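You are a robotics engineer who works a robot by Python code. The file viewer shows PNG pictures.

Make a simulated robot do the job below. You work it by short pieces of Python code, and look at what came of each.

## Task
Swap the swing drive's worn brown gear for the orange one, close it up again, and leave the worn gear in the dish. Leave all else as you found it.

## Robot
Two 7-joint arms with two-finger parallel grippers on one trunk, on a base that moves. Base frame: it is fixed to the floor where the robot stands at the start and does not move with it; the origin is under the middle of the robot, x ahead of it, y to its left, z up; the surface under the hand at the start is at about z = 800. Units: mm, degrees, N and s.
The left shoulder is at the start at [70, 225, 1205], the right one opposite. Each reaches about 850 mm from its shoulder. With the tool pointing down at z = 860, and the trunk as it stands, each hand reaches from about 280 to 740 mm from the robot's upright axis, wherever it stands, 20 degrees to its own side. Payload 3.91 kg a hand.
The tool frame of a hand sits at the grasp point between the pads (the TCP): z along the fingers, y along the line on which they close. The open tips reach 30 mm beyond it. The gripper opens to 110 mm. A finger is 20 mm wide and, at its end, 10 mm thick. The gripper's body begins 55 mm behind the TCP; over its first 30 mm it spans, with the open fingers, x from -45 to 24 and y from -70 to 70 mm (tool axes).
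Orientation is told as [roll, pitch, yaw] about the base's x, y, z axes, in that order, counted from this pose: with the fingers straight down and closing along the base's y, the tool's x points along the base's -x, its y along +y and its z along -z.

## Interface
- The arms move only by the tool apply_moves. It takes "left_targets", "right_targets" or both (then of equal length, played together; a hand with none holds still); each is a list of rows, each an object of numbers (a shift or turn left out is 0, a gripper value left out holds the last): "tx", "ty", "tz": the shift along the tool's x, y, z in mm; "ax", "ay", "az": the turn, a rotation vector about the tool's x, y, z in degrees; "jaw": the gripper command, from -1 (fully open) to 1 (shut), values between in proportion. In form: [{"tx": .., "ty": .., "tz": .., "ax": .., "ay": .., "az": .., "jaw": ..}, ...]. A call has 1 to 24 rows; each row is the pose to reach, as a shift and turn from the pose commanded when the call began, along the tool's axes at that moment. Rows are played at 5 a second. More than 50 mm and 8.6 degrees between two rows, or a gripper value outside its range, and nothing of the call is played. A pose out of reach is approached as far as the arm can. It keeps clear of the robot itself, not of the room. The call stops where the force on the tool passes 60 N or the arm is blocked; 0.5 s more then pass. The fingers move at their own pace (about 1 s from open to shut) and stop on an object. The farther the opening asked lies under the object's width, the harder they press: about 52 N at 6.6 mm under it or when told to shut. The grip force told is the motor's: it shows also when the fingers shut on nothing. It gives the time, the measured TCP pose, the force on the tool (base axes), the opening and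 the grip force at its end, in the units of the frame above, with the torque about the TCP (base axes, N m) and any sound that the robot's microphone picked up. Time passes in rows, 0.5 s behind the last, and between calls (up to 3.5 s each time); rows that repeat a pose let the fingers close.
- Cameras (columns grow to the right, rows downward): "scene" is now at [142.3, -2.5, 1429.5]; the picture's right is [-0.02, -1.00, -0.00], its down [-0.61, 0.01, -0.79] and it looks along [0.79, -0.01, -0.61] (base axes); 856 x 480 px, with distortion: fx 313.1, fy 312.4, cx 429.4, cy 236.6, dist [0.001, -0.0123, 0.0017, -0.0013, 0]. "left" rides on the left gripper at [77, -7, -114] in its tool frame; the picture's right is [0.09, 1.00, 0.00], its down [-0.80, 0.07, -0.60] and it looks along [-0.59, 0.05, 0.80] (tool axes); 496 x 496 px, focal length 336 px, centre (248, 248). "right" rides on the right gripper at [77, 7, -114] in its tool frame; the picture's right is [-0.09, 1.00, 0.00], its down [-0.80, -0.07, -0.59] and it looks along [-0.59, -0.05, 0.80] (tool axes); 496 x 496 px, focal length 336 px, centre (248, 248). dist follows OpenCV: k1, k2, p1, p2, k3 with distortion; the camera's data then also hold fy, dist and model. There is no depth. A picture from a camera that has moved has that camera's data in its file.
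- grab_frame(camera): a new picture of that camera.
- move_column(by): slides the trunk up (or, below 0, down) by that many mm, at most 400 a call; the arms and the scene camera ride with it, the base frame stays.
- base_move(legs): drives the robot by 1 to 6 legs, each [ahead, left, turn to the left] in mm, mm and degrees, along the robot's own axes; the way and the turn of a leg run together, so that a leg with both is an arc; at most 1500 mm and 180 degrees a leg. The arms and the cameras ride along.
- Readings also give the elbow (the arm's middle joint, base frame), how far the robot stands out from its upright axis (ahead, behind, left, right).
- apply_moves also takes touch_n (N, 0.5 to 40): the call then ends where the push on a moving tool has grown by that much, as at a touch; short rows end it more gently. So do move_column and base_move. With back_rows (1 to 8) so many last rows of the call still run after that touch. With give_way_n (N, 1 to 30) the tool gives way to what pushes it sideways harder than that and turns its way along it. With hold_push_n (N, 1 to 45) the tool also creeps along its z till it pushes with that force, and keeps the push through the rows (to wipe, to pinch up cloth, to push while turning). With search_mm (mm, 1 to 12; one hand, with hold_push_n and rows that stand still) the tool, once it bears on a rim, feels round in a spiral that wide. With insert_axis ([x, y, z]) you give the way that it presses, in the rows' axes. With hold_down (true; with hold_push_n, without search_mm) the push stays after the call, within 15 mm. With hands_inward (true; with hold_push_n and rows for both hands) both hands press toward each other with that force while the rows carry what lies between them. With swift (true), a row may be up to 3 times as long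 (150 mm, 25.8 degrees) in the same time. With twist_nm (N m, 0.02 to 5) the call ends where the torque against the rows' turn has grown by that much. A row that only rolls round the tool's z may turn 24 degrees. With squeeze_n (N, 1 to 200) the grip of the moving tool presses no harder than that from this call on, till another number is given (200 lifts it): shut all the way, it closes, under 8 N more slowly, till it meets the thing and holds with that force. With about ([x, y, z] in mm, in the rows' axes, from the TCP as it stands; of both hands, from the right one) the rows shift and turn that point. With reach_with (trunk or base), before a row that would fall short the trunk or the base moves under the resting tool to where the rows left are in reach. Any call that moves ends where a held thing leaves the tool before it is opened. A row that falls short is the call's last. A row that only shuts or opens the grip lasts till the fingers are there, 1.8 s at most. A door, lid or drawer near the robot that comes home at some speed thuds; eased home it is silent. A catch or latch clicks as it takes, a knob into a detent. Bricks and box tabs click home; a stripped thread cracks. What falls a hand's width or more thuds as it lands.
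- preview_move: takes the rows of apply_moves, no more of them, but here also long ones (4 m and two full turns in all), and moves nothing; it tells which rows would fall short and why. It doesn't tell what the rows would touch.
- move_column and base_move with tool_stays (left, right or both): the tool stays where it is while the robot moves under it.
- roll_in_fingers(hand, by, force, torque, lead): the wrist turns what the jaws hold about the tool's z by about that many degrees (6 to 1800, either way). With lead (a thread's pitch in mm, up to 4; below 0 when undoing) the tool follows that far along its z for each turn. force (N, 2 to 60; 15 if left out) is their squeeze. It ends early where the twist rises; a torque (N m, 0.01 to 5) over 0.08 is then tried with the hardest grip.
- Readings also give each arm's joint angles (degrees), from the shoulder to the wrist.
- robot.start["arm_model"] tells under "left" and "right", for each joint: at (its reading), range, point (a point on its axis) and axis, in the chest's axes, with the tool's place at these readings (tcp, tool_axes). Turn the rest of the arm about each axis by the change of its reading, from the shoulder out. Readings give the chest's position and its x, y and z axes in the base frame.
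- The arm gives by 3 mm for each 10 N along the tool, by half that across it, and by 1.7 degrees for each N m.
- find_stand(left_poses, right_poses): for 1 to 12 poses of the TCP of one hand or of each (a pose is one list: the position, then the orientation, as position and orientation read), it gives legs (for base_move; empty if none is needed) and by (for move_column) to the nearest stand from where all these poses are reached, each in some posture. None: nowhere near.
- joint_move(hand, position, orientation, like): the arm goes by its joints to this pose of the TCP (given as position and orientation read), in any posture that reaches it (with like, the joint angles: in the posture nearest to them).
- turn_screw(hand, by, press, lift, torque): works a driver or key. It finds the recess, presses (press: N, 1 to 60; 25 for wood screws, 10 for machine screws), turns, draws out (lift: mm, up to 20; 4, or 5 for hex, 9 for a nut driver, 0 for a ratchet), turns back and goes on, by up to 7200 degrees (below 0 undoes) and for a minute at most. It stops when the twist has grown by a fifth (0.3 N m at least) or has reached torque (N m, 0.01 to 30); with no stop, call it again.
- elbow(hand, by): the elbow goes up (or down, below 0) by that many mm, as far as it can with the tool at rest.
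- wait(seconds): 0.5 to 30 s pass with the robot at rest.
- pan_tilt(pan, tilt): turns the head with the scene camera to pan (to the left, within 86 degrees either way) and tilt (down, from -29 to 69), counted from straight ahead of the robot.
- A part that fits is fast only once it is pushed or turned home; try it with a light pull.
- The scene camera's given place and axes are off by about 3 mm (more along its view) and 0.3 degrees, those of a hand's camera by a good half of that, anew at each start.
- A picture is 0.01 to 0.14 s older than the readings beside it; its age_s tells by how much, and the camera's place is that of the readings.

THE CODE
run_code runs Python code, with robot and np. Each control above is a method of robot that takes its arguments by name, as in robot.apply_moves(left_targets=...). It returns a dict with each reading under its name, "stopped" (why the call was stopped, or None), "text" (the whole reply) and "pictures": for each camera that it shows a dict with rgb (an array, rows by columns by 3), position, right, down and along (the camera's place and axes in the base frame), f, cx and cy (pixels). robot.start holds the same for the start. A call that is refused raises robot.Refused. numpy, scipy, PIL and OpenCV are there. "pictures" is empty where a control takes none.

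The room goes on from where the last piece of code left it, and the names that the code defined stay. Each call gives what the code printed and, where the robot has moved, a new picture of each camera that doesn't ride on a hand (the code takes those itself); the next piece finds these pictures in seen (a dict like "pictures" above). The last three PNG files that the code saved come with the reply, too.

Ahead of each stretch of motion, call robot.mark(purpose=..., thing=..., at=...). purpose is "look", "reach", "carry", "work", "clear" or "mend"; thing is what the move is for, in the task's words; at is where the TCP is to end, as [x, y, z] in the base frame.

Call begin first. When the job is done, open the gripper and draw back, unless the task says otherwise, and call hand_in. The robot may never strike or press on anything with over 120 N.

Request:
begin()

```text
The code runs in /workdir/runs/start0.
time_s: 0.0
left_position: [500.2, 104.6, 1048.6]
left_orientation: [0.0, 0.0, -0.1]
left_ft_force: [0.2, 0.2, -0.2]
left_moment: [-0.02, 0.03, -0.02]
left_width: 109.9
left_grasp_force: 0.1
left_joint angles: [117.4, 25.5, -107.4, 93.0, -83.7, 24.1, 155.0]
left_elbow: [321.2, 335.9, 1330.5]
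right_position: [397.0, -252.2, 1087.8]
right_orientation: [0.1, -0.1, 0.1]
right_ft_force: [-0.3, 0.9, -0.1]
right_moment: [-0.02, 0.02, 0.02]
right_width: 109.8
right_grasp_force: 0.0
right_joint angles: [-21.7, 132.9, 37.8, 123.4, -72.3, 36.5, 151.6]
right_elbow: [162.6, -434.5, 1400.8]
trunk travel left (down, up): [-700.0, 240.0]
robot x, y, heading: [-0.8, 3.1, -0.1]
stands out: [550.0, 265.0, 409.0, 516.0]
chest position: [4.6, -0.1, 1205.3]
chest axes: [[1.0, 0.0, -0.0039], [0.0, 1.0, 0.0007], [0.0039, -0.0007, 1.0]]
head pan, tilt: [-1.0, 37.3]
at 0 s; pictures: scene
```

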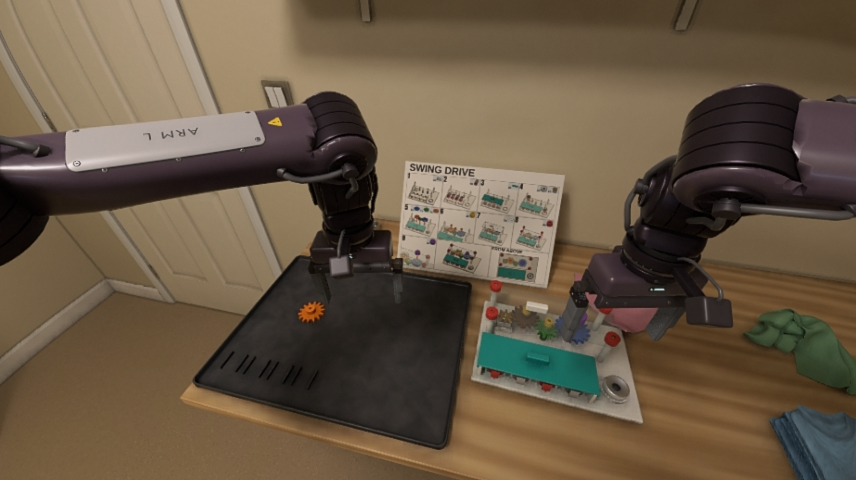

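```python
from PIL import Image
import cv2
print(robot.start.keys())
s=robot.start['pictures']['scene']
print({k:v for k,v in s.items() if k!='rgb'})
def save(p,name,crop=None,scale=1):
    im=Image.fromarray(p['rgb'] if isinstance(p,dict) else p)
    if crop: im=im.crop(crop)
    if scale!=1: im=im.resize((int(im.width*scale),int(im.height*scale)),Image.LANCZOS)
    im.save(name)
L=robot.grab_frame(camera='left'); R=robot.grab_frame(camera='right')
print(L.keys())
pl=L['pictures']['left']; pr=R['pictures']['right']
print({k:v for k,v in pl.items() if k!='rgb'})
print({k:v for k,v in pr.items() if k!='rgb'})
save(pl,'l.png',scale=2); save(pr,'r.png',scale=2)
save(s,'s.png',(380,140,680,440),4)
print(robot.start['arm_model'])
```

```text
dict_keys(['stopped', 'text', 'time_s', 'left_position', 'left_orientation', 'left_ft_force', 'left_moment', 'left_width', 'left_grasp_force', 'left_joint angles', 'left_elbow', 'right_position', 'right_orientation', 'right_ft_force', 'right_moment', 'right_width', 'right_grasp_force', 'right_joint angles', 'right_elbow', 'trunk travel left (down, up)', 'robot x, y, heading', 'stands out', 'chest position', 'chest axes', 'head pan, tilt', 'pictures', 'arm_model'])
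{'position': array([ 142.3,   -2.5, 1429.5]), 'right': array([-1.750e-02, -9.998e-01, -6.000e-04]), 'down': array([-0.6095,  0.0112, -0.7927]), 'along': array([ 0.7926, -0.0135, -0.6097]), 'f': 313.1, 'cx': 429.4, 'cy': 236.6, 'fy': 312.4, 'dist': array([ 0.001 , -0.0123,  0.0017, -0.0013,  0.    ]), 'model': 'radial', 'age_s': 0.03}
dict_keys(['stopped', 'text', 'taken', 'pictures'])
{'position': array([ 423.3,   99.6, 1162.4]), 'right': array([-0.0866,  0.9962,  0.0017]), 'down': array([0.8014, 0.0687, 0.5941]), 'along': array([ 0.5918,  0.0528, -0.8043]), 'f': 336.3, 'cx': 248.0, 'cy': 248.0, 'age_s': 0.046}
{'position': array([ 319.2, -244.9, 1203.4]), 'right': array([ 8.810e-02,  9.961e-01, -4.000e-04]), 'down': array([ 0.8019, -0.0707,  0.5932]), 'along': array([ 0.5908, -0.0526, -0.805 ]), 'f': 336.3, 'cx': 248.0, 'cy': 248.0, 'age_s': 0.028}
{'left': {'at': [117.4, 25.53, -107.43, 93.0, -83.73, 24.09, 155.03], 'range': [[-66.0, 170.0], [-23.0, 147.0], [-147.0, 147.0], [2.0, 144.0], [-84.0, 84.0], [-115.0, 115.0], [-172.0, 172.0]], 'point': [[65.3, 155.8, 0.3], [65.3, 225.8, 0.3], [137.3, 264.6, 37.9], [315.2, 338.0, 124.2], [463.0, 94.2, 105.2], [491.2, 107.1, 36.9], [491.6, 107.1, -18.1]], 'axis': [[0.0, -1.0, 0.0007], [-0.4636, 0.0006, 0.886], [-0.7995, -0.4312, -0.4181], [0.328, 0.2696, -0.9054], [-0.8248, -0.3856, -0.4136], [-0.4221, 0.9065, -0.0035], [-0.0069, 0.0007, 1.0]], 'slides': [False, False, False, False, False, False, False], 'tcp': [492.5, 107.0, -153.1], 'tool_axes': [[-1.0, 0.0, -0.0069], [0.0, 1.0, -0.0007], [0.0069, -0.0007, -1.0]]}, 'right': {'at': [-21.66, 132.9, 37.82, 123.39, -72.26, 36.54, 151.63], 'range': [[-66.0, 170.0], [-23.0, 147.0], [-147.0, 147.0], [2.0, 144.0], [-84.0, 84.0], [-115.0, 115.0], [-172.0, 172.0]], 'point': [[65.3, -154.2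, 0.6], [65.3, -224.2, 0.6], [87.7, -290.1, 57.7], [157.9, -435.4, 193.4], [347.0, -228.9, 136.7], [386.7, -250.2, 76.8], [387.1, -250.2, 21.8]], 'axis': [[0.0, -1.0, 0.0007], [-0.9308, 0.0003, 0.3654], [0.2488, -0.7321, 0.6341], [-0.3593, 0.5382, 0.7623], [0.7027, -0.3815, 0.6006], [0.4754, 0.8798, 0.0027], [0.007, -0.0007, -1.0]], 'slides': [False, False, False, False, False, False, False], 'tcp': [388.0, -250.3, -113.2], 'tool_axes': [[-1.0, 0.0003, -0.007], [0.0004, 1.0, -0.0007], [0.007, -0.0007, -1.0]]}}
at 0 s; pictures: l.png, r.png, s.png
```

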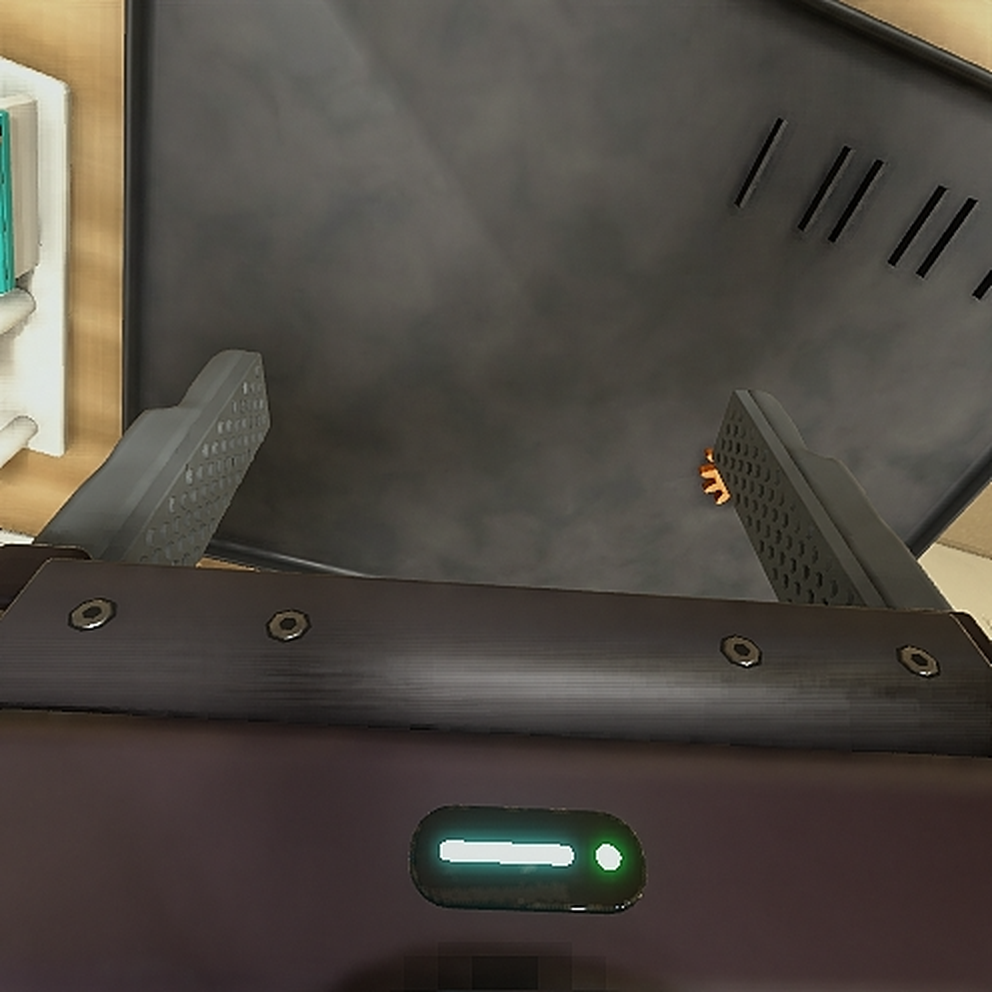

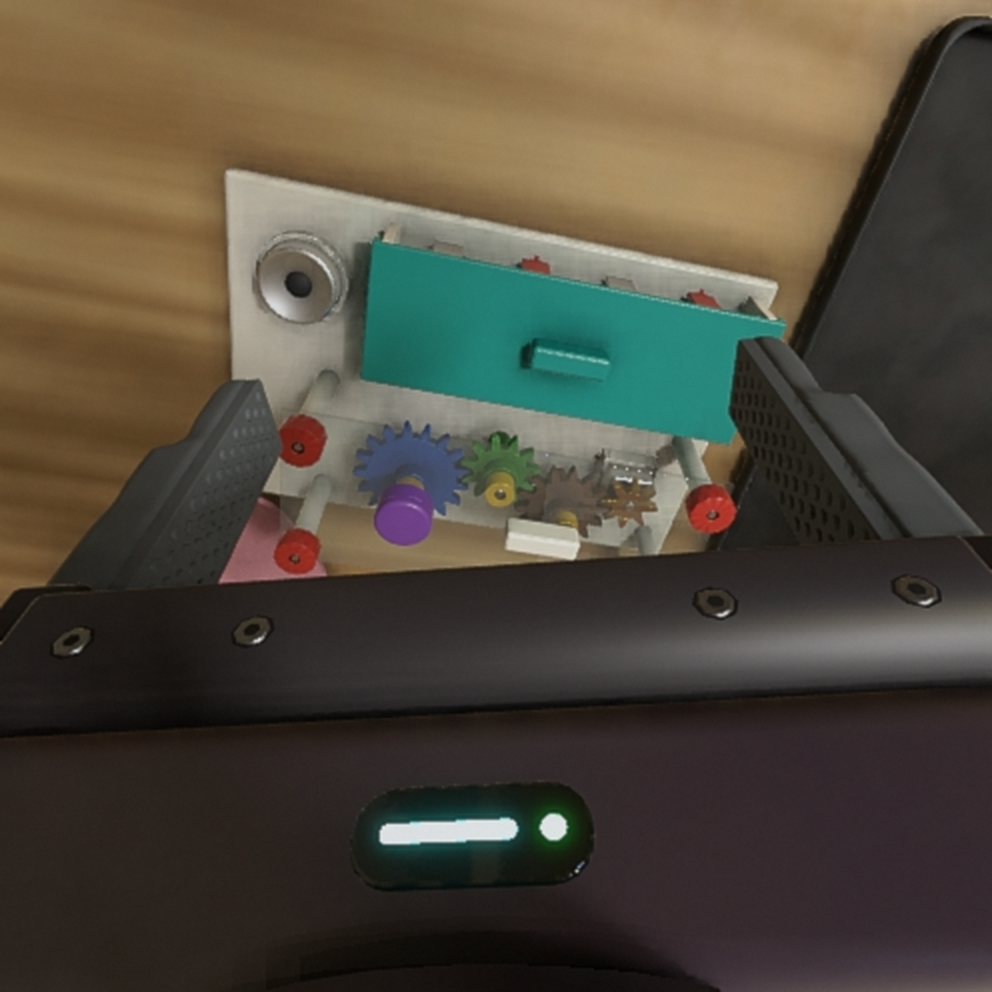

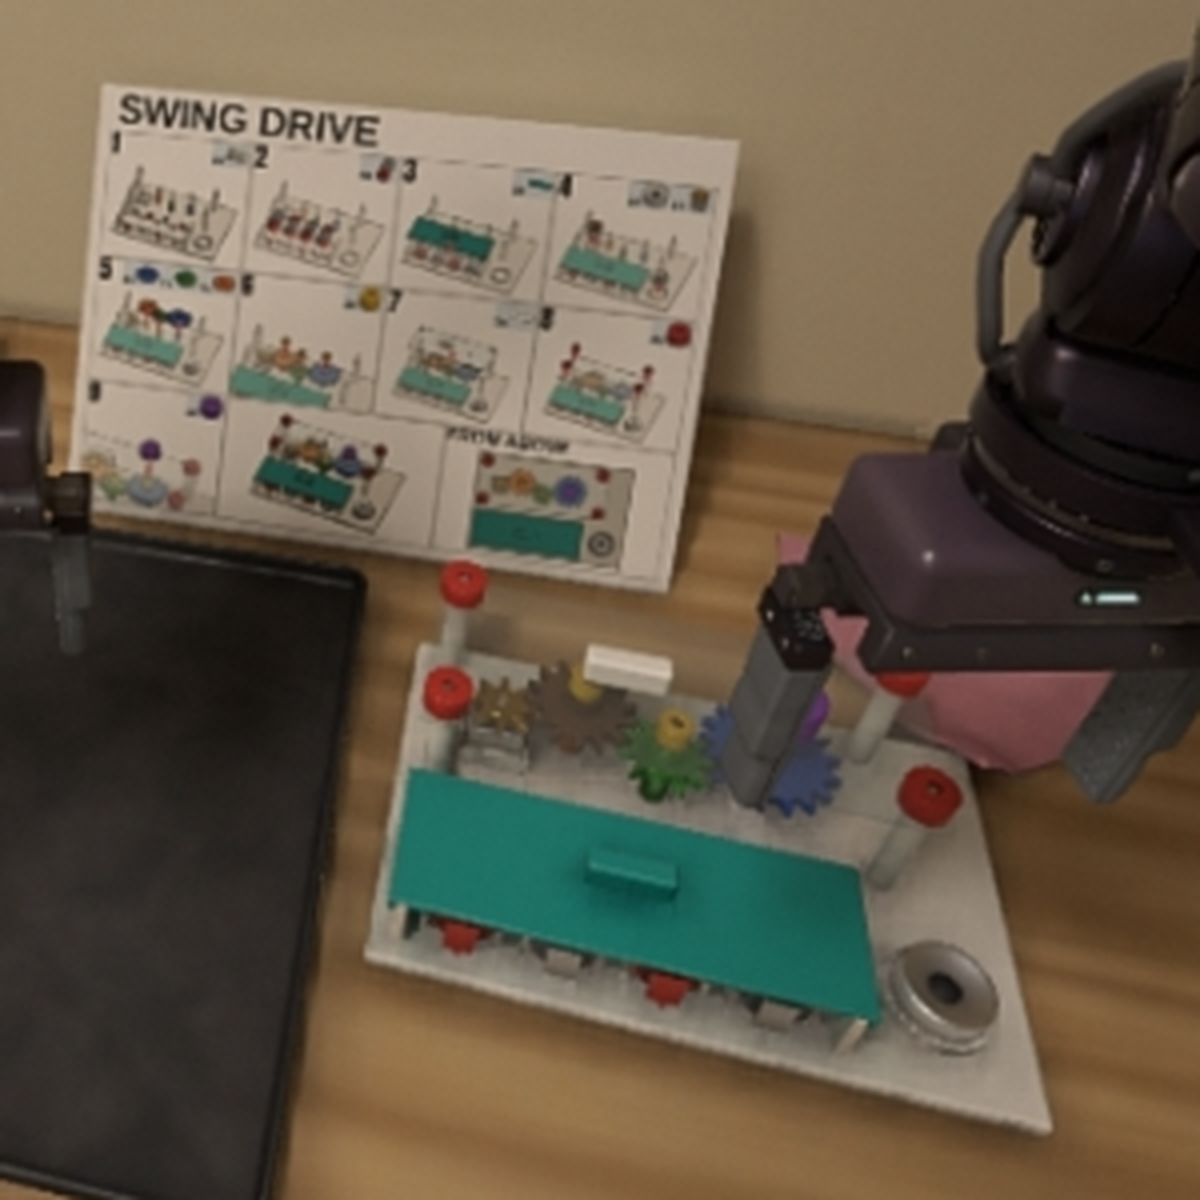

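```python
def grab(cam,n=1):
    ps=[robot.grab_frame(camera=cam)['pictures'][cam] for _ in range(n)]
    p=dict(ps[-1]); p['rgb']=np.clip(np.mean([q['rgb'].astype(float) for q in ps],0)+.5,0,255).astype(np.uint8)
    return p
S0=grab('scene',6); R0=grab('right',6); L0=grab('left',3)
save(S0,'s.png',(395,155,570,295),8)
save(R0,'r.png',(100,70,410,300),5)
save(S0,'s2.png',None,2)
```

```text
at 0 s; pictures: s.png, r.png, s2.png
```

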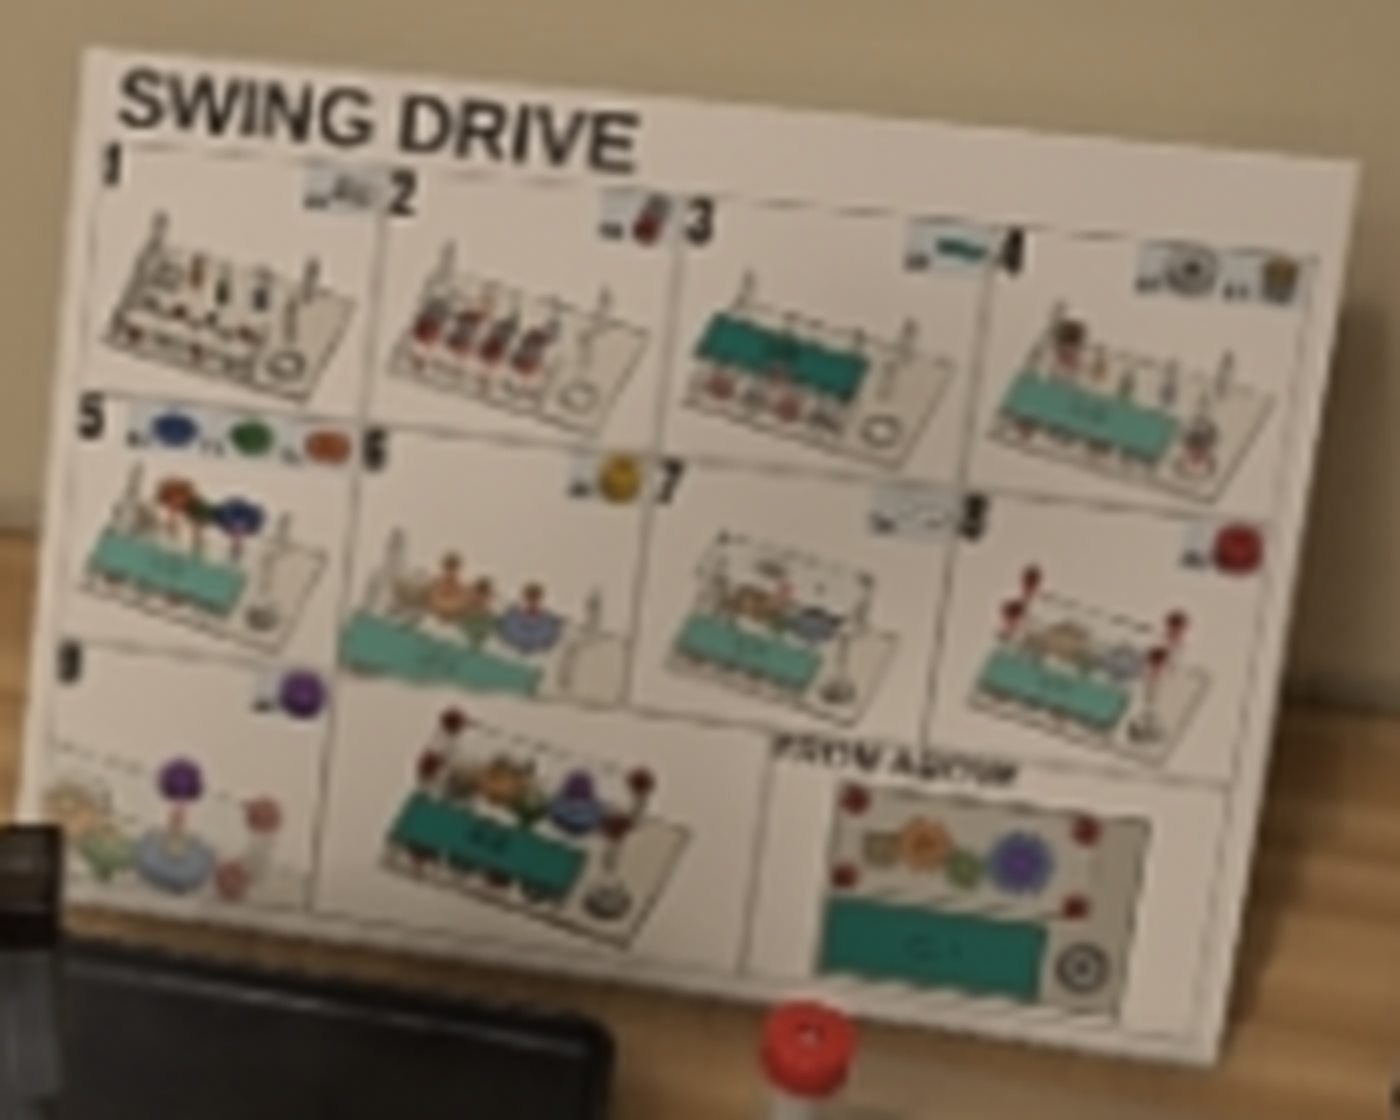

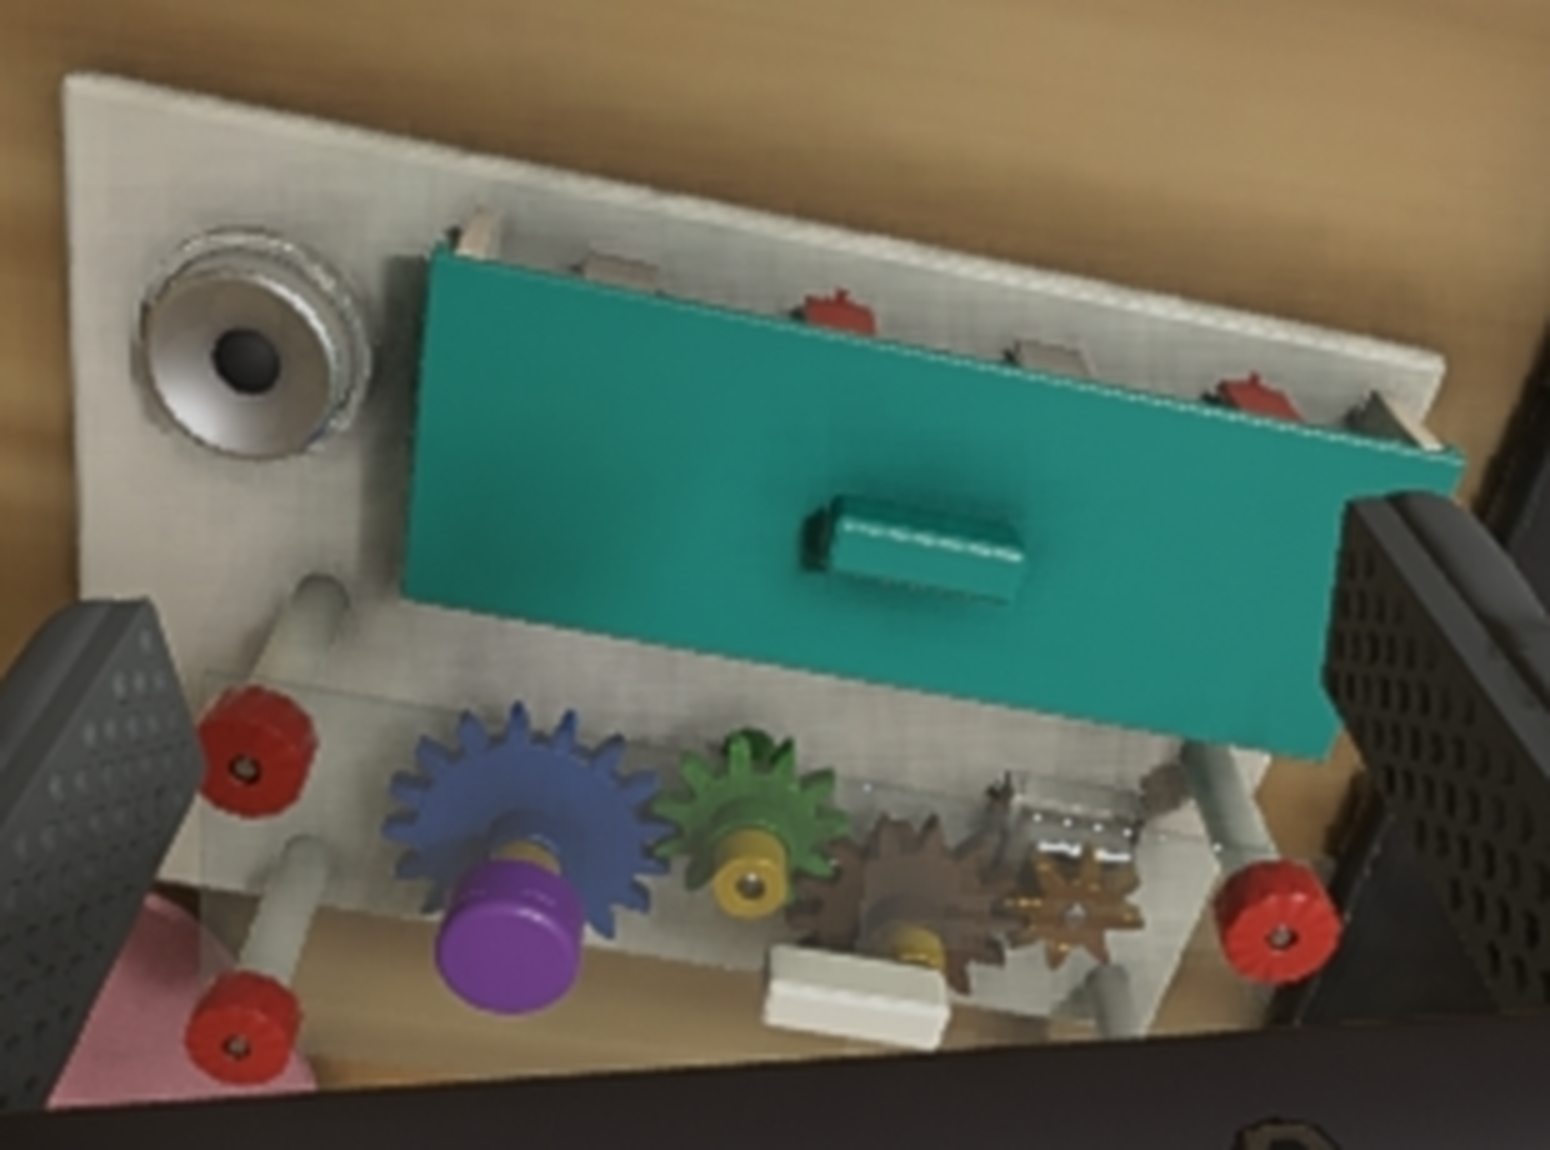

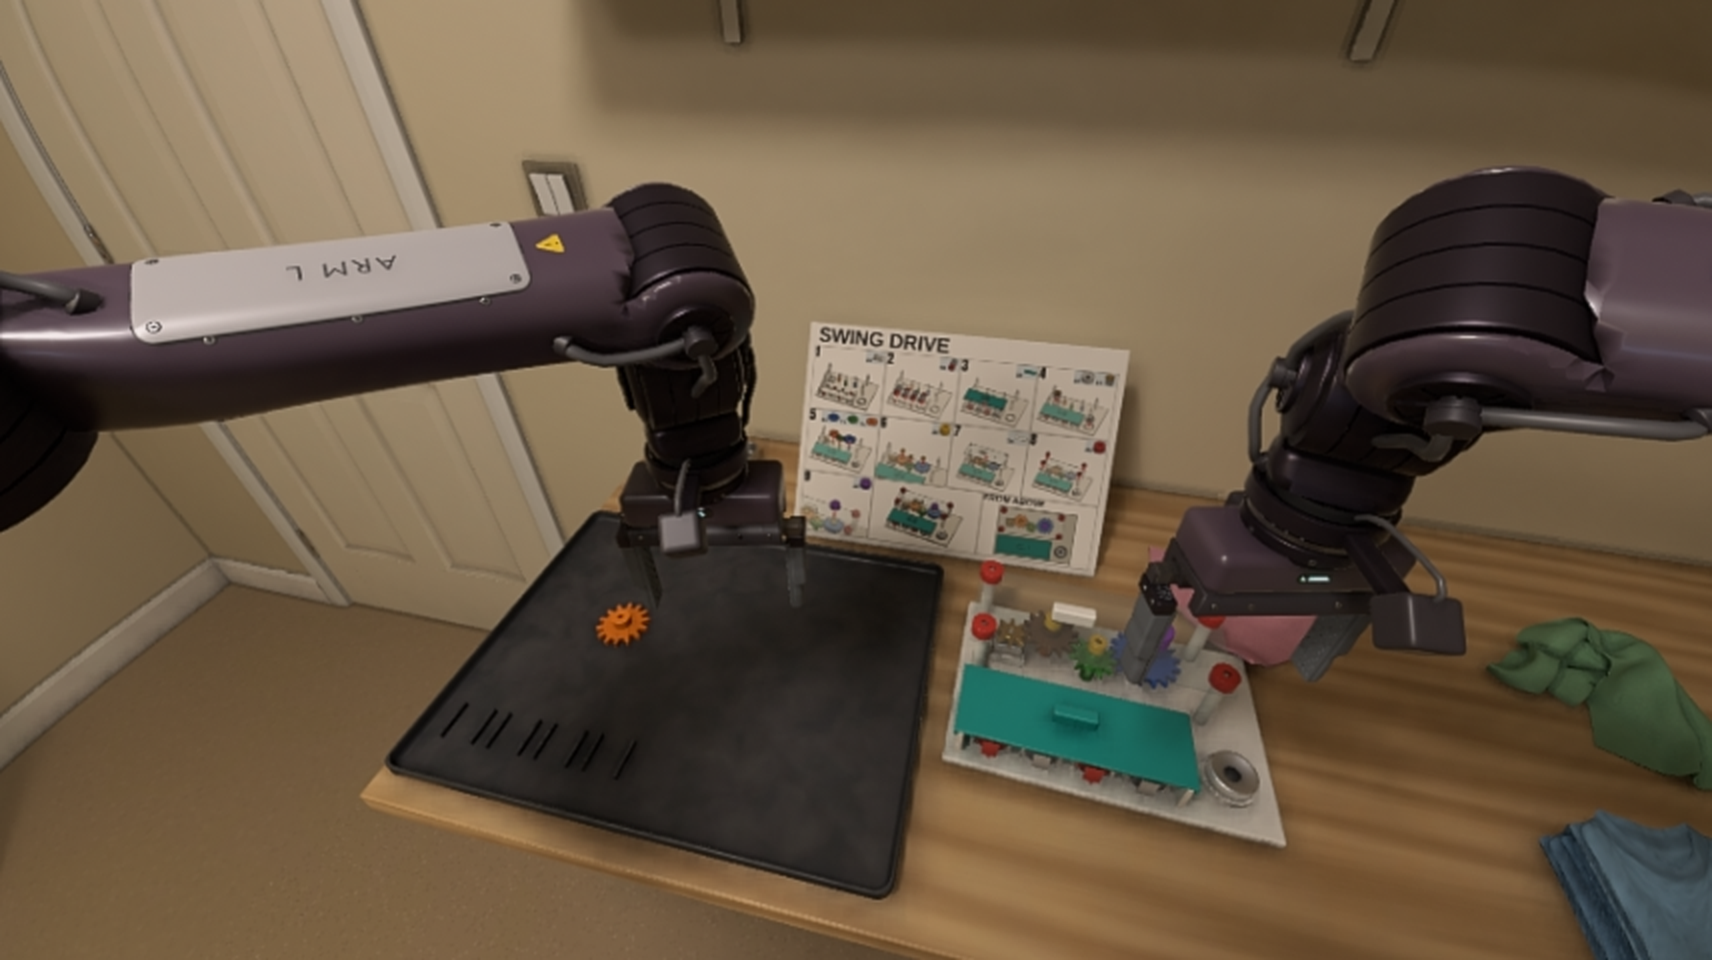

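```python
from scipy.spatial.transform import Rotation as Rot
np.set_printoptions(precision=2,suppress=True,linewidth=150)
def camR(p):
    M=np.array([p['right'],p['down'],p['along']],float).T
    U,_,Vt=np.linalg.svd(M); return U@Vt
def ray(p,u,v):
    if 'dist' in p and p.get('dist') is not None:
        K=np.array([[p['f'],0,p['cx']],[0,p.get('fy',p['f']),p['cy']],[0,0,1]])
        x,y=cv2.undistortPoints(np.array([[[u,v]]],float),K,np.array(p['dist'],float))[0,0]
    else: x,y=(u-p['cx'])/p['f'],(v-p['cy'])/p['f']
    d=camR(p)@np.array([x,y,1.]); return np.array(p['position'],float),d/np.linalg.norm(d)
def proj(p,X):
    X=np.atleast_2d(np.array(X,float)); c=(X-p['position'])@camR(p)
    if 'dist' in p and p.get('dist') is not None:
        K=np.array([[p['f'],0,p['cx']],[0,p.get('fy',p['f']),p['cy']],[0,0,1]])
        r=cv2.projectPoints(c,np.zeros(3),np.zeros(3),K,np.array(p['dist'],float))[0][:,0]
    else: r=np.c_[c[:,0]/c[:,2]*p['f']+p['cx'],c[:,1]/c[:,2]*p['f']+p['cy']]
    return r
def onz(p,u,v,z):
    o,d=ray(p,u,v); return o+d*(z-o[2])/d[2]
def tri(*obs):
    A=np.zeros((3,3));b=np.zeros(3);rs=[]
    for p,u,v in obs:
        o,d=ray(p,u,v);M=np.eye(3)-np.outer(d,d);A+=M;b+=M@o;rs.append((o,M))
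    X=np.linalg.solve(A,b); return X,np.array([np.linalg.norm(M@(X-o)) for o,M in rs])
r_=lambda X,Y:(R0,100+X/5,70+Y/5)
s_=lambda X,Y:(S0,380+X/4,140+Y/4)
for n,a,b in [('nutA',(246,768),(935,790)),('nutC',(1282,937),(449,686)),('green shaft',(752,886),(677,724)),('pinion',(1076,912),(503,706)),
  ('base nr',(66,76),(1050,1128)),('base nl',(1444,358),(366,957)),('teal nr',(434,253),(880,1018)),('teal nl',(1464,462),(389,902)),('teal fr',(404,595),(862,869)),('teal fl',(1327,759),(411,771)),('speaker',(246,361),(944,989)),
  ('handle top',(855,1015),(628,663))]:
    print(n,*tri(r_(*a),s_(*b)))
print('orange',onz(S0,311.5,311,810))
for q in [(388,765),(888,895),(942,568),(597,513)]: print(onz(S0,q[0]/2,q[1]/2,810))
print('nutB',onz(*r_(237,1046),890),'knob',onz(*r_(508,955),900),'nutD',onz(*s_(464,577),890))
save(S0,'s.png',(280,190,420,340),8)
```

```text
nutA [ 493.49 -362.29  910.79] [0.53 0.53]
nutC [ 566.74 -142.36  900.45] [0.8 0.8]
green shaft [ 552.8  -262.81  884.55] [0.4 0.4]
pinion [ 587.72 -181.77  857.49] [0. 0.]
base nr [ 377.3  -391.84  820.63] [0.78 0.78]
base nl [466.23 -93.18 814.49] [0.5 0.5]
teal nr [ 408.68 -313.59  862.53] [0.28 0.28]
teal nl [ 473.15 -101.65  855.53] [0.51 0.51]
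teal fr [ 477.04 -332.6   870.62] [0.49 0.49]
teal fl [ 545.33 -123.24  858.71] [0.2 0.2]
speaker [ 434.38 -364.88  836.17] [0.71 0.71]
handle top [ 579.69 -240.85  902.03] [0.37 0.37]
orange [650.56 280.85 810.  ]
[471.8 468.6 810. ]
[348.46 -31.3  810.  ]
[ 734.56 -125.3   810.  ]
[857.33 377.45 810.  ]
nutB [ 586.22 -394.15  890.  ] knob [ 555.74 -319.68  900.  ] nutD [ 656.22 -168.34  890.  ]
at 0 s; pictures: s.png
```

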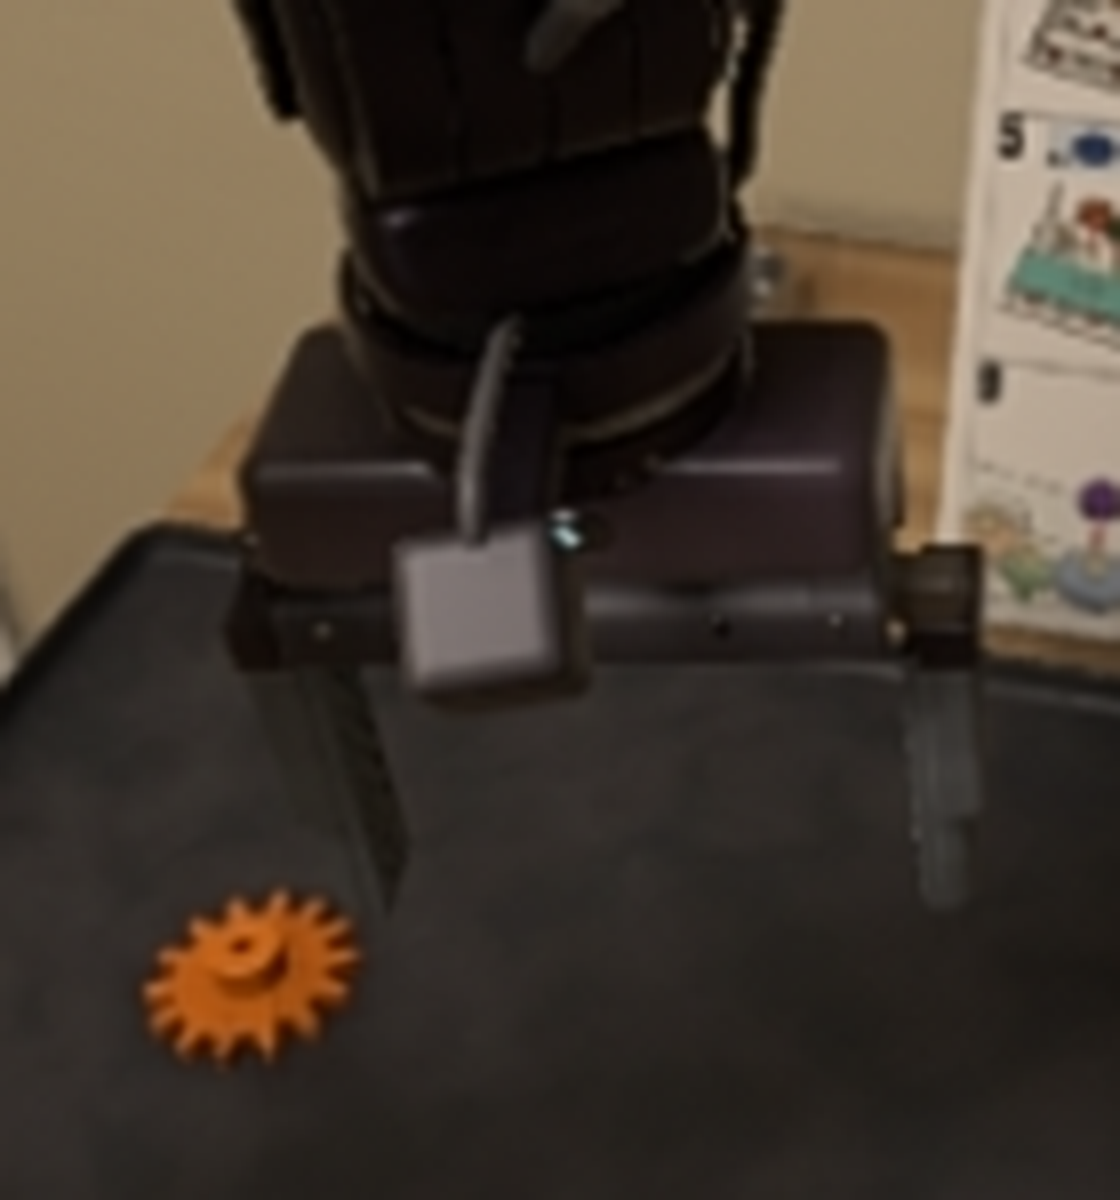

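```python
for q in [(362,797),(700,882),(1000,950),(752,438),(1130,485),(1700,565),(752,452)]: print(q,onz(S0,q[0]/2,q[1]/2,800))
try:
    r=robot.find_stand(left_poses=[[650,280,830,0,0,-60],[580,-220,880,0,0,-107],[580,-220,980,0,0,-107],[645,-165,910,0,0,-107]],right_poses=[[570,-385,910,0,0,73],[490,-362,910,0,0,73],[580,-240,900,0,0,-17]])
    print(r['text'])
except Exception as e: print(e)
```

```text
(362, 797) [444.37 483.75 800.  ]
(700, 882) [365.04 135.22 800.  ]
(1000, 950) [ 309.63 -122.56  800.  ]
(752, 438) [1067.23  171.7   800.  ]
(1130, 485) [ 921.96 -453.11  800.  ]
(1700, 565) [  724.33 -1236.39   800.  ]
(752, 452) [1024.27  166.65  800.  ]
legs: [[150.0, -150.0, 0.0]]
by: 0.0
at 0 s; pictures: scene
```

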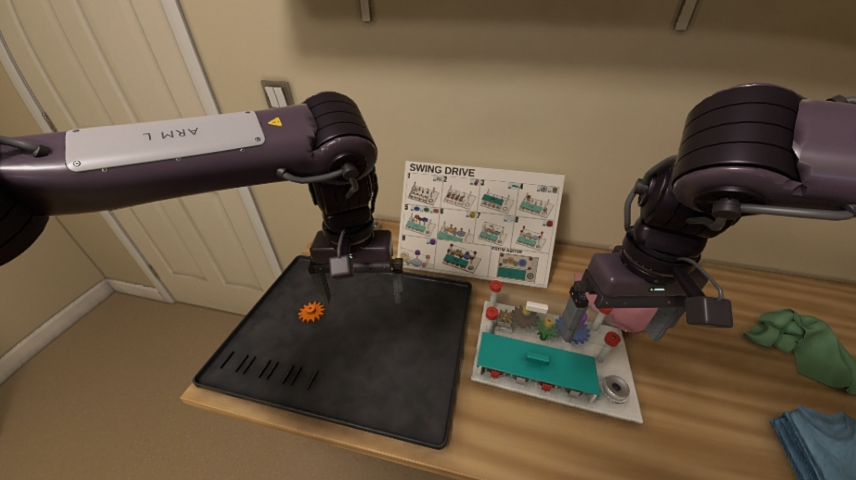

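```python
from scipy.optimize import least_squares
AM=robot.start['arm_model']
R_DOWN=np.diag([-1.,1.,-1.])
def ori2R(o): return Rot.from_euler('xyz',o,degrees=True).as_matrix()@R_DOWN
def R2ori(R): return Rot.from_matrix(R@R_DOWN).as_euler('xyz',degrees=True)
def fk(hand,q,pts=False):
    m=AM[hand]; R=np.eye(3); t=np.zeros(3); P=[]
    for i in range(7):
        a=np.array(m['axis'][i]);a=a/np.linalg.norm(a);p=np.array(m['point'][i])
        P.append(R@p+t)
        Ri=Rot.from_rotvec(a*np.radians(q[i]-m['at'][i])).as_matrix()
        t=R@(p-Ri@p)+t; R=R@Ri
    out=(R@np.array(m['tcp'])+t, R@np.array(m['tool_axes']).T)
    return out+(np.array(P),) if pts else out
def ik(hand,pos,ori,stand,q0=None,margin=3):
    x,y,h,zc=stand
    Rb=Rot.from_euler('z',h,degrees=True).as_matrix()
    p=Rb.T@(np.array(pos,float)-[x,y,zc])-[4.6,0,0]; Rt=Rb.T@ori2R(ori)
    rg=np.array(AM[hand]['range']); lo,hi=rg[:,0]+margin,rg[:,1]-margin
    q0=np.clip(np.array(AM[hand]['at'] if q0 is None else q0,float),lo+.1,hi-.1)
    def f(q):
        t,R=fk(hand,q)
        return np.r_[t-p,Rot.from_matrix(R@Rt.T).as_rotvec()*300,0.002*(q-q0)]
    r=least_squares(f,q0,bounds=(lo,hi)); return r.x,np.linalg.norm(r.fun[:6])
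LP=[([650,280,830],-60),([580,-220,880],-90),([580,-220,990],-90),([645,-165,930],-107),([567,-142,930],-107),([520,20,830],-90)]
RP=[([570,-385,930],73),([493,-362,930],73),([540,-312,990],73),([580,-240,930],-17),([580,-240,930],163),([645,-165,930],73),([480,0,830],73),([430,-480,830],73)]
for stand in [(60,-90,-15,1205),(70,-130,-15,1205),(90,-100,-12,1205),(70,-130,-15,1260)]:
    print(stand)
    for h,PP in (('left',LP),('right',RP)):
        for p,yw in PP:
            q,e=ik(h,p,[0,0,yw],stand); print(' ',h,p,yw,q.round(0),round(e,1))
for q in [(547,287),(400,267)]: print(onz(S0,*q,800))
```

```text
(60, -90, -15, 1205)
  left [650, 280, 830] -60 [ 108.   61. -144.   74.  -55.   18.   60.] 0.0
  left [580, -220, 880] -90 [ 106.   -1. -130.   73.  -55.   26.   92.] 0.0
  left [580, -220, 990] -90 [ 118.    2. -125.   77.  -63.   35.   90.] 0.0
  left [645, -165, 930] -107 [ 114.    3. -139.   71.  -50.   37.   69.] 0.0
  left [567, -142, 930] -107 [ 115.   15. -128.   93.  -59.   23.   74.] 0.0
  left [520, 20, 830] -90 [ 108.   43. -136.  111.  -54.    1.   78.] 0.0
  right [570, -385, 930] 73 [-63. 144.  51.  96. -58.  18.  62.] 66.4
  right [493, -362, 930] 73 [-63. 144.  53. 106. -62.  15.  69.] 27.5
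  right [540, -312, 990] 73 [-63. 144.  65. 104. -68.  18.  70.] 64.5
  right [580, -240, 930] -17 [-63. 144.  58. 109. -54.  13. 165.] 135.8
  right [580, -240, 930] 163 [-63. 144.  58. 109. -54.  13. -15.] 135.8
  right [645, -165, 930] 73 [-63. 144.  60. 109. -48.  12.  78.] 212.8
  right [480, 0, 830] 73 [-63. 144.  55. 130. -38.   3.  93.] 280.5
  right [430, -480, 830] 73 [-62. 144.  24. 103. -39.  12.  62.] 0.0
(70, -130, -15, 1205)
  left [650, 280, 830] -60 [ 109.   65. -144.   72.  -57.   18.   54.] 0.0
  left [580, -220, 880] -90 [ 107.    8. -128.   83.  -56.   21.   91.] 0.0
  left [580, -220, 990] -90 [ 118.   11. -122.   86.  -66.   29.   89.] 0.0
  left [645, -165, 930] -107 [ 115.   12. -136.   79.  -53.   31.   66.] 0.0
  left [567, -142, 930] -107 [ 116.   23. -127.  100.  -61.   19.   72.] 0.0
  left [520, 20, 830] -90 [ 109.   52. -138.  115.  -55.   -2.   72.] 0.0
  right [570, -385, 930] 73 [-63. 144.  54. 101. -58.  16.  67.] 74.9
  right [493, -362, 930] 73 [-63. 144.  56. 111. -61.  13.  75.] 41.0
  right [540, -312, 990] 73 [-63. 144.  67. 109. -67.  17.  75.] 78.8
  right [580, -240, 930] -17 [-63. 144.  60. 112. -53.  13. 169.] 152.1
  right [580, -240, 930] 163 [-63. 144.  60. 112. -53.  12. -11.] 152.1
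  right [645, -165, 930] 73 [-63. 144.  61. 112. -47.  12.  81.] 230.0
  right [480, 0, 830] 73 [-63. 144.  57. 132. -37.   3.  95.] 306.9
  right [430, -480, 830] 73 [-63. 144.  29. 109. -42.   8.  66.] 3.6
(90, -100, -12, 1205)
  left [650, 280, 830] -60 [ 110.   61. -144.   79.  -56.   15.   60.] 0.0
  left [580, -220, 880] -90 [ 106.   -2. -127.   78.  -56.   23.   94.] 0.0
  left [580, -220, 990] -90 [ 118.    1. -121.   82.  -64.   32.   92.] 0.0
  left [645, -165, 930] -107 [ 114.    3. -135.   77.  -52.   33.   70.] 0.0
  left [567, -142, 930] -107 [ 115.   15. -125.   97.  -59.   20.   76.] 0.0
  left [520, 20, 830] -90 [ 107.   42. -135.  115.  -55.   -2.   80.] 0.0
  right [570, -385, 930] 73 [-63. 144.  51.  99. -61.  18.  65.] 31.8
  right [493, -362, 930] 73 [-62. 144.  52. 111. -63.  14.  75.] 0.0
  right [540, -312, 990] 73 [-63. 144.  65. 107. -72.  18.  75.] 34.1
  right [580, -240, 930] -17 [-63. 144.  58. 111. -56.  13. 169.] 106.9
  right [580, -240, 930] 163 [-63. 144.  58. 111. -56.  13. -10.] 106.8
  right [645, -165, 930] 73 [-63. 144.  60. 110. -50.  13.  81.] 183.1
  right [480, 0, 830] 73 [-63. 144.  55. 132. -38.   2.  97.] 265.5
  right [430, -480, 830] 73 [-56. 141.  15. 113. -35.   8.  65.] 0.0
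(70, -130, -15, 1260)
  left [650, 280, 830] -60 [  98.   61. -144.   67.  -47.   20.   58.] 0.0
  left [580, -220, 880] -90 [ 101.    5. -132.   79.  -52.   18.   91.] 0.0
  left [580, -220, 990] -90 [ 112.   10. -125.   85.  -61.   25.   90.] 0.0
  left [645, -165, 930] -107 [ 109.   10. -139.   77.  -49.   28.   67.] 0.0
  left [567, -142, 930] -107 [ 110.   21. -131.   97.  -55.   15.   72.] 0.0
  left [520, 20, 830] -90 [ 103.   46. -144.  109.  -45.   -4.   72.] 0.0
  right [570, -385, 930] 73 [-63. 144.  46. 104. -49.  13.  68.] 93.7
  right [493, -362, 930] 73 [-63. 144.  47. 113. -51.   9.  75.] 61.0
  right [540, -312, 990] 73 [-63. 144.  59. 111. -58.  14.  76.] 90.3
  right [580, -240, 930] -17 [-63. 144.  53. 114. -46.   9. 169.] 169.6
  right [580, -240, 930] 163 [-63. 144.  53. 114. -46.   9. -11.] 169.6
  right [645, -165, 930] 73 [-63. 144.  55. 113. -41.   9.  80.] 246.5
  right [480, 0, 830] 73 [-63. 144.  51. 132. -32.   0.  92.] 330.6
  right [430, -480, 830] 73 [-63. 144.  21. 110. -31.   5.  65.] 41.5
[ 729.26 -333.37  800.  ]
[816.09  72.12 800.  ]
at 0 s; pictures: none, as the robot has not moved
```

```python
rng=np.random.default_rng(0)
def ik_all(hand,pos,ori,stand,n=30):
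    rg=np.array(AM[hand]['range']); out=[]
    for i in range(n):
        q,e=ik(hand,pos,ori,stand,q0=rng.uniform(rg[:,0],rg[:,1]))
        if e<1: out.append(q)
    return out
stand=(70,-110,-14,1205)
qs=ik_all('right',[540,-312,1000],[0,0,73],stand,40)
for q in sorted(qs,key=lambda q:q[0]): print(q.round(0),fk('right',q,True)[2][3].round(0))
def rows_to(cur_p,cur_R,p,R):
    d=cur_R.T@(np.array(p,float)-cur_p); a=Rot.from_matrix(cur_R.T@R).as_rotvec(degrees=True)
    return dict(tx=float(d[0]),ty=float(d[1]),tz=float(d[2]),ax=float(a[0]),ay=float(a[1]),az=float(a[2]))
st=robot.start
r=robot.preview_move(right_targets=[rows_to(np.array(st['right_position']),ori2R(st['right_orientation']),[540,-312,1000],ori2R([0,0,73]))]);print(r['text'])
r=robot.preview_move(right_targets=[rows_to(np.array(st['right_position']),ori2R(st['right_orientation']),[570,-200,950],ori2R([0,0,73]))]);print(r['text'])
```

```text
[ 110.   22. -107.   90.  -81.   18.   70.] [ 336. -318.   92.]
[ 110.   22. -107.   90.  -81.   18.   70.] [ 336. -318.   92.]
[ 110.   22. -107.   90.  -81.   18.   70.] [ 336. -318.   92.]
[ 110.   22. -107.   90.  -81.   18.   70.] [ 336. -318.   92.]
[ 110.   22. -107.   90.  -81.   18.   70.] [ 336. -318.   92.]
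[ 135.    7. -144.   98.  -38.   39.   90.] [ 286. -248.  203.]
every row is in reach
right hand would fall short: row 1 (row 1: joint 1, 2 at its end (1 is at the shoulder); short by 35.0 mm and 11.0 degrees; another posture of the arm reaches the last pose; with reach_with the robot looks for a place from which the rows are in reach)
at 0 s; pictures: scene
```

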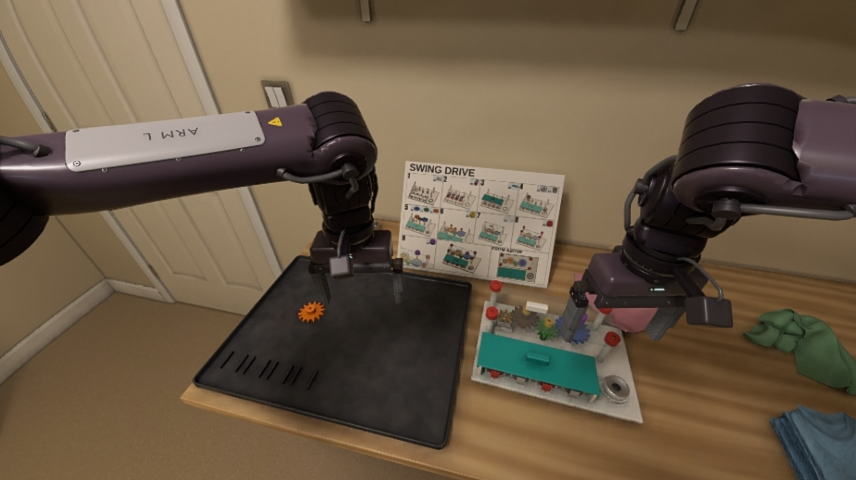

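```python
q0=np.array(AM['right']['at'])
def sim(hand,q0,q1,stand=(0,0,0,1205)):
    Rb=Rot.from_euler('z',stand[2],degrees=True).as_matrix()
    for s in np.linspace(0,1,11):
        t,R,P=fk(hand,q0+(q1-q0)*s,True)
        W=lambda v:Rb@(v+[4.6,0,0])+[stand[0],stand[1],stand[3]]
        print(round(s,1),W(t).round(0),R2ori(Rb@R).round(0),W(P[3]).round(0))
# hover pose after the drive, told in the robot's own axes
stand=(70,-110,-14,1205)
for hov,yw in (([535,-315,1030],73),([520,-310,1030],-17)):
    q1,e=ik('right',hov,[0,0,yw],stand,q0=[110,30,-120,90,-65,18,70]);print(q1,e)
    sim('right',q0,q1)
for stand in [(70,-110,-14,1205),(70,-110,-14,1260)]:
  for p,yw in RP:
    q,e=ik('right',p,[0,0,yw],stand,q0=[105,30,-125,90,-60,18,70]); print(' ',p,yw,q.round(0),round(e,1))
```

```text
[ 119.29   20.91 -114.35   92.33  -75.88   26.88   71.85] 1.9504817668075868e-05
0.0 [ 393. -250. 1092.] [-0. -0. -0.] [ 162. -435. 1398.]
0.1 [ 402. -311. 1105.] [ 9. -5. -7.] [ 109. -475. 1366.]
0.2 [ 405. -345. 1095.] [ 19.  -7. -10.] [  77. -504. 1315.]
0.3 [ 413. -344. 1072.] [30. -9. -9.] [  72. -521. 1256.]
0.4 [ 429. -311. 1048.] [ 38. -11.  -3.] [  95. -524. 1202.]
0.5 [ 448. -251. 1033.] [ 44. -15.   7.] [ 141. -514. 1165.]
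0.6 [ 459. -181. 1027.] [ 44. -20.  21.] [ 198. -491. 1154.]
0.7 [ 461. -116. 1025.] [ 38. -24.  39.] [ 256. -458. 1171.]
0.8 [ 461.  -73. 1020.] [ 26. -23.  58.] [ 302. -415. 1213.]
0.9 [ 471.  -63. 1016.] [ 12. -14.  75.] [ 326. -367. 1273.]
1.0 [ 501.  -86. 1030.] [-0. -0. 87.] [ 323. -314. 1340.]
[ 115.43   23.64 -107.66   95.26  -81.     22.67  162.76] 0.00011455972387656311
0.0 [ 393. -250. 1092.] [-0. -0. -0.] [ 162. -435. 1398.]
0.1 [ 401. -311. 1105.] [  8.  -3. -16.] [ 110. -474. 1367.]
0.2 [ 403. -345. 1096.] [ 18.  -1. -27.] [  78. -503. 1318.]
0.3 [ 409. -348. 1074.] [ 28.   4. -33.] [  72. -520. 1260.]
0.4 [ 424. -318. 1050.] [ 35.  10. -32.] [  92. -524. 1207.]
0.5 [ 441. -264. 1033.] [ 40.  15. -27.] [ 134. -516. 1169.]
0.6 [ 453. -197. 1027.] [ 41.  18. -20.] [ 189. -495. 1154.]
0.7 [ 457. -133. 1025.] [ 38.  17. -12.] [ 247. -464. 1166.]
0.8 [ 456.  -88. 1022.] [29. 14. -7.] [ 294. -424. 1203.]
0.9 [ 462.  -71. 1020.] [16.  9. -4.] [ 323. -378. 1258.]
1.0 [ 485.  -85. 1030.] [ 0.  0. -3.] [ 327. -327. 1323.]
  [570, -385, 930] 73 [ 110.   22. -126.   82.  -65.   22.   63.] 0.0
  [493, -362, 930] 73 [ 113.   31. -123.  103.  -66.   15.   73.] 0.0
  [540, -312, 990] 73 [ 116.   19. -118.   92.  -71.   24.   74.] 0.0
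  [580, -240, 930] -17 [  99.    6. -107.   72.  -77.   14.  159.] 0.0
  [580, -240, 930] 163 [ 118.   -3. -137.   81.  -44.   35.   -0.] 0.0
  [645, -165, 930] 73 [ 102.  -20. -128.   42.  -67.   38.   69.] 3.8
  [480, 0, 830] 73 [ 74. -20. -94.  62. -81. -14.  84.] 20.8
  [430, -480, 830] 73 [ 108.   49. -137.  106.  -55.    3.   56.] 0.0
  [570, -385, 930] 73 [ 104.   20. -128.   80.  -60.   19.   63.] 0.0
  [493, -362, 930] 73 [ 107.   29. -126.  101.  -61.   10.   72.] 0.0
  [540, -312, 990] 73 [ 110.   19. -120.   91.  -66.   19.   74.] 0.0
  [580, -240, 930] -17 [  93.    5. -109.   69.  -74.    9.  158.] 0.0
  [580, -240, 930] 163 [ 112.   -5. -140.   78.  -41.   31.    0.] 0.0
  [645, -165, 930] 73 [  94.  -20. -126.   38.  -66.   31.   67.] 7.1
  [480, 0, 830] 73 [ 58. -20. -84.  53. -81. -34.  71.] 21.7
  [430, -480, 830] 73 [ 100.   45. -138.  100.  -48.    0.   55.] 0.0
at 0 s; pictures: none, as the robot has not moved
```

```python
robot.mark(purpose='reach',thing='swing drive',at=[580,-129,1048])
st=robot.base_move(legs=[[83,-100,-14]])
print(st['text'])
S1=grab('scene',4); R1=grab('right',4); L1=grab('left',4)
save(L1,'l.png',(0,0,496,310),3); save(R1,'r.png',(0,0,496,310),3); save(S1,'s.png',None,2)
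```

```text
time_s: 1.9
left_position: [578.7, -131.2, 1047.6]
left_orientation: [0.2, 0.1, -14.1]
left_ft_force: [-0.3, 0.0, 0.2]
left_moment: [-0.01, 0.01, -0.02]
left_width: 109.9
left_grasp_force: 0.0
left_joint angles: [117.4, 25.5, -107.4, 93.0, -83.8, 24.2, 155.0]
left_elbow: [465.1, 138.7, 1328.0]
right_position: [390.3, -451.5, 1088.0]
right_orientation: [0.0, 0.0, -14.4]
right_ft_force: [-0.4, 0.7, -0.5]
right_moment: [0.02, 0.02, 0.0]
right_width: 109.8
right_grasp_force: 0.1
right_joint angles: [-21.7, 132.9, 37.8, 123.4, -72.2, 36.6, 151.7]
right_elbow: [118.5, -571.6, 1395.1]
trunk travel left (down, up): [-700.0, 240.0]
robot x, y, heading: [71.9, -110.3, -14.4]
stands out: [550.0, 265.0, 408.0, 517.0]
chest position: [72.8, -112.7, 1205.8]
chest axes: [[0.9693, -0.2457, -0.0041], [0.2458, 0.9693, 0.0011], [0.0037, -0.0021, 1.0]]
head pan, tilt: [-1.0, 37.3]
at 2 s; pictures: scene, l.png, r.png, s.png
```

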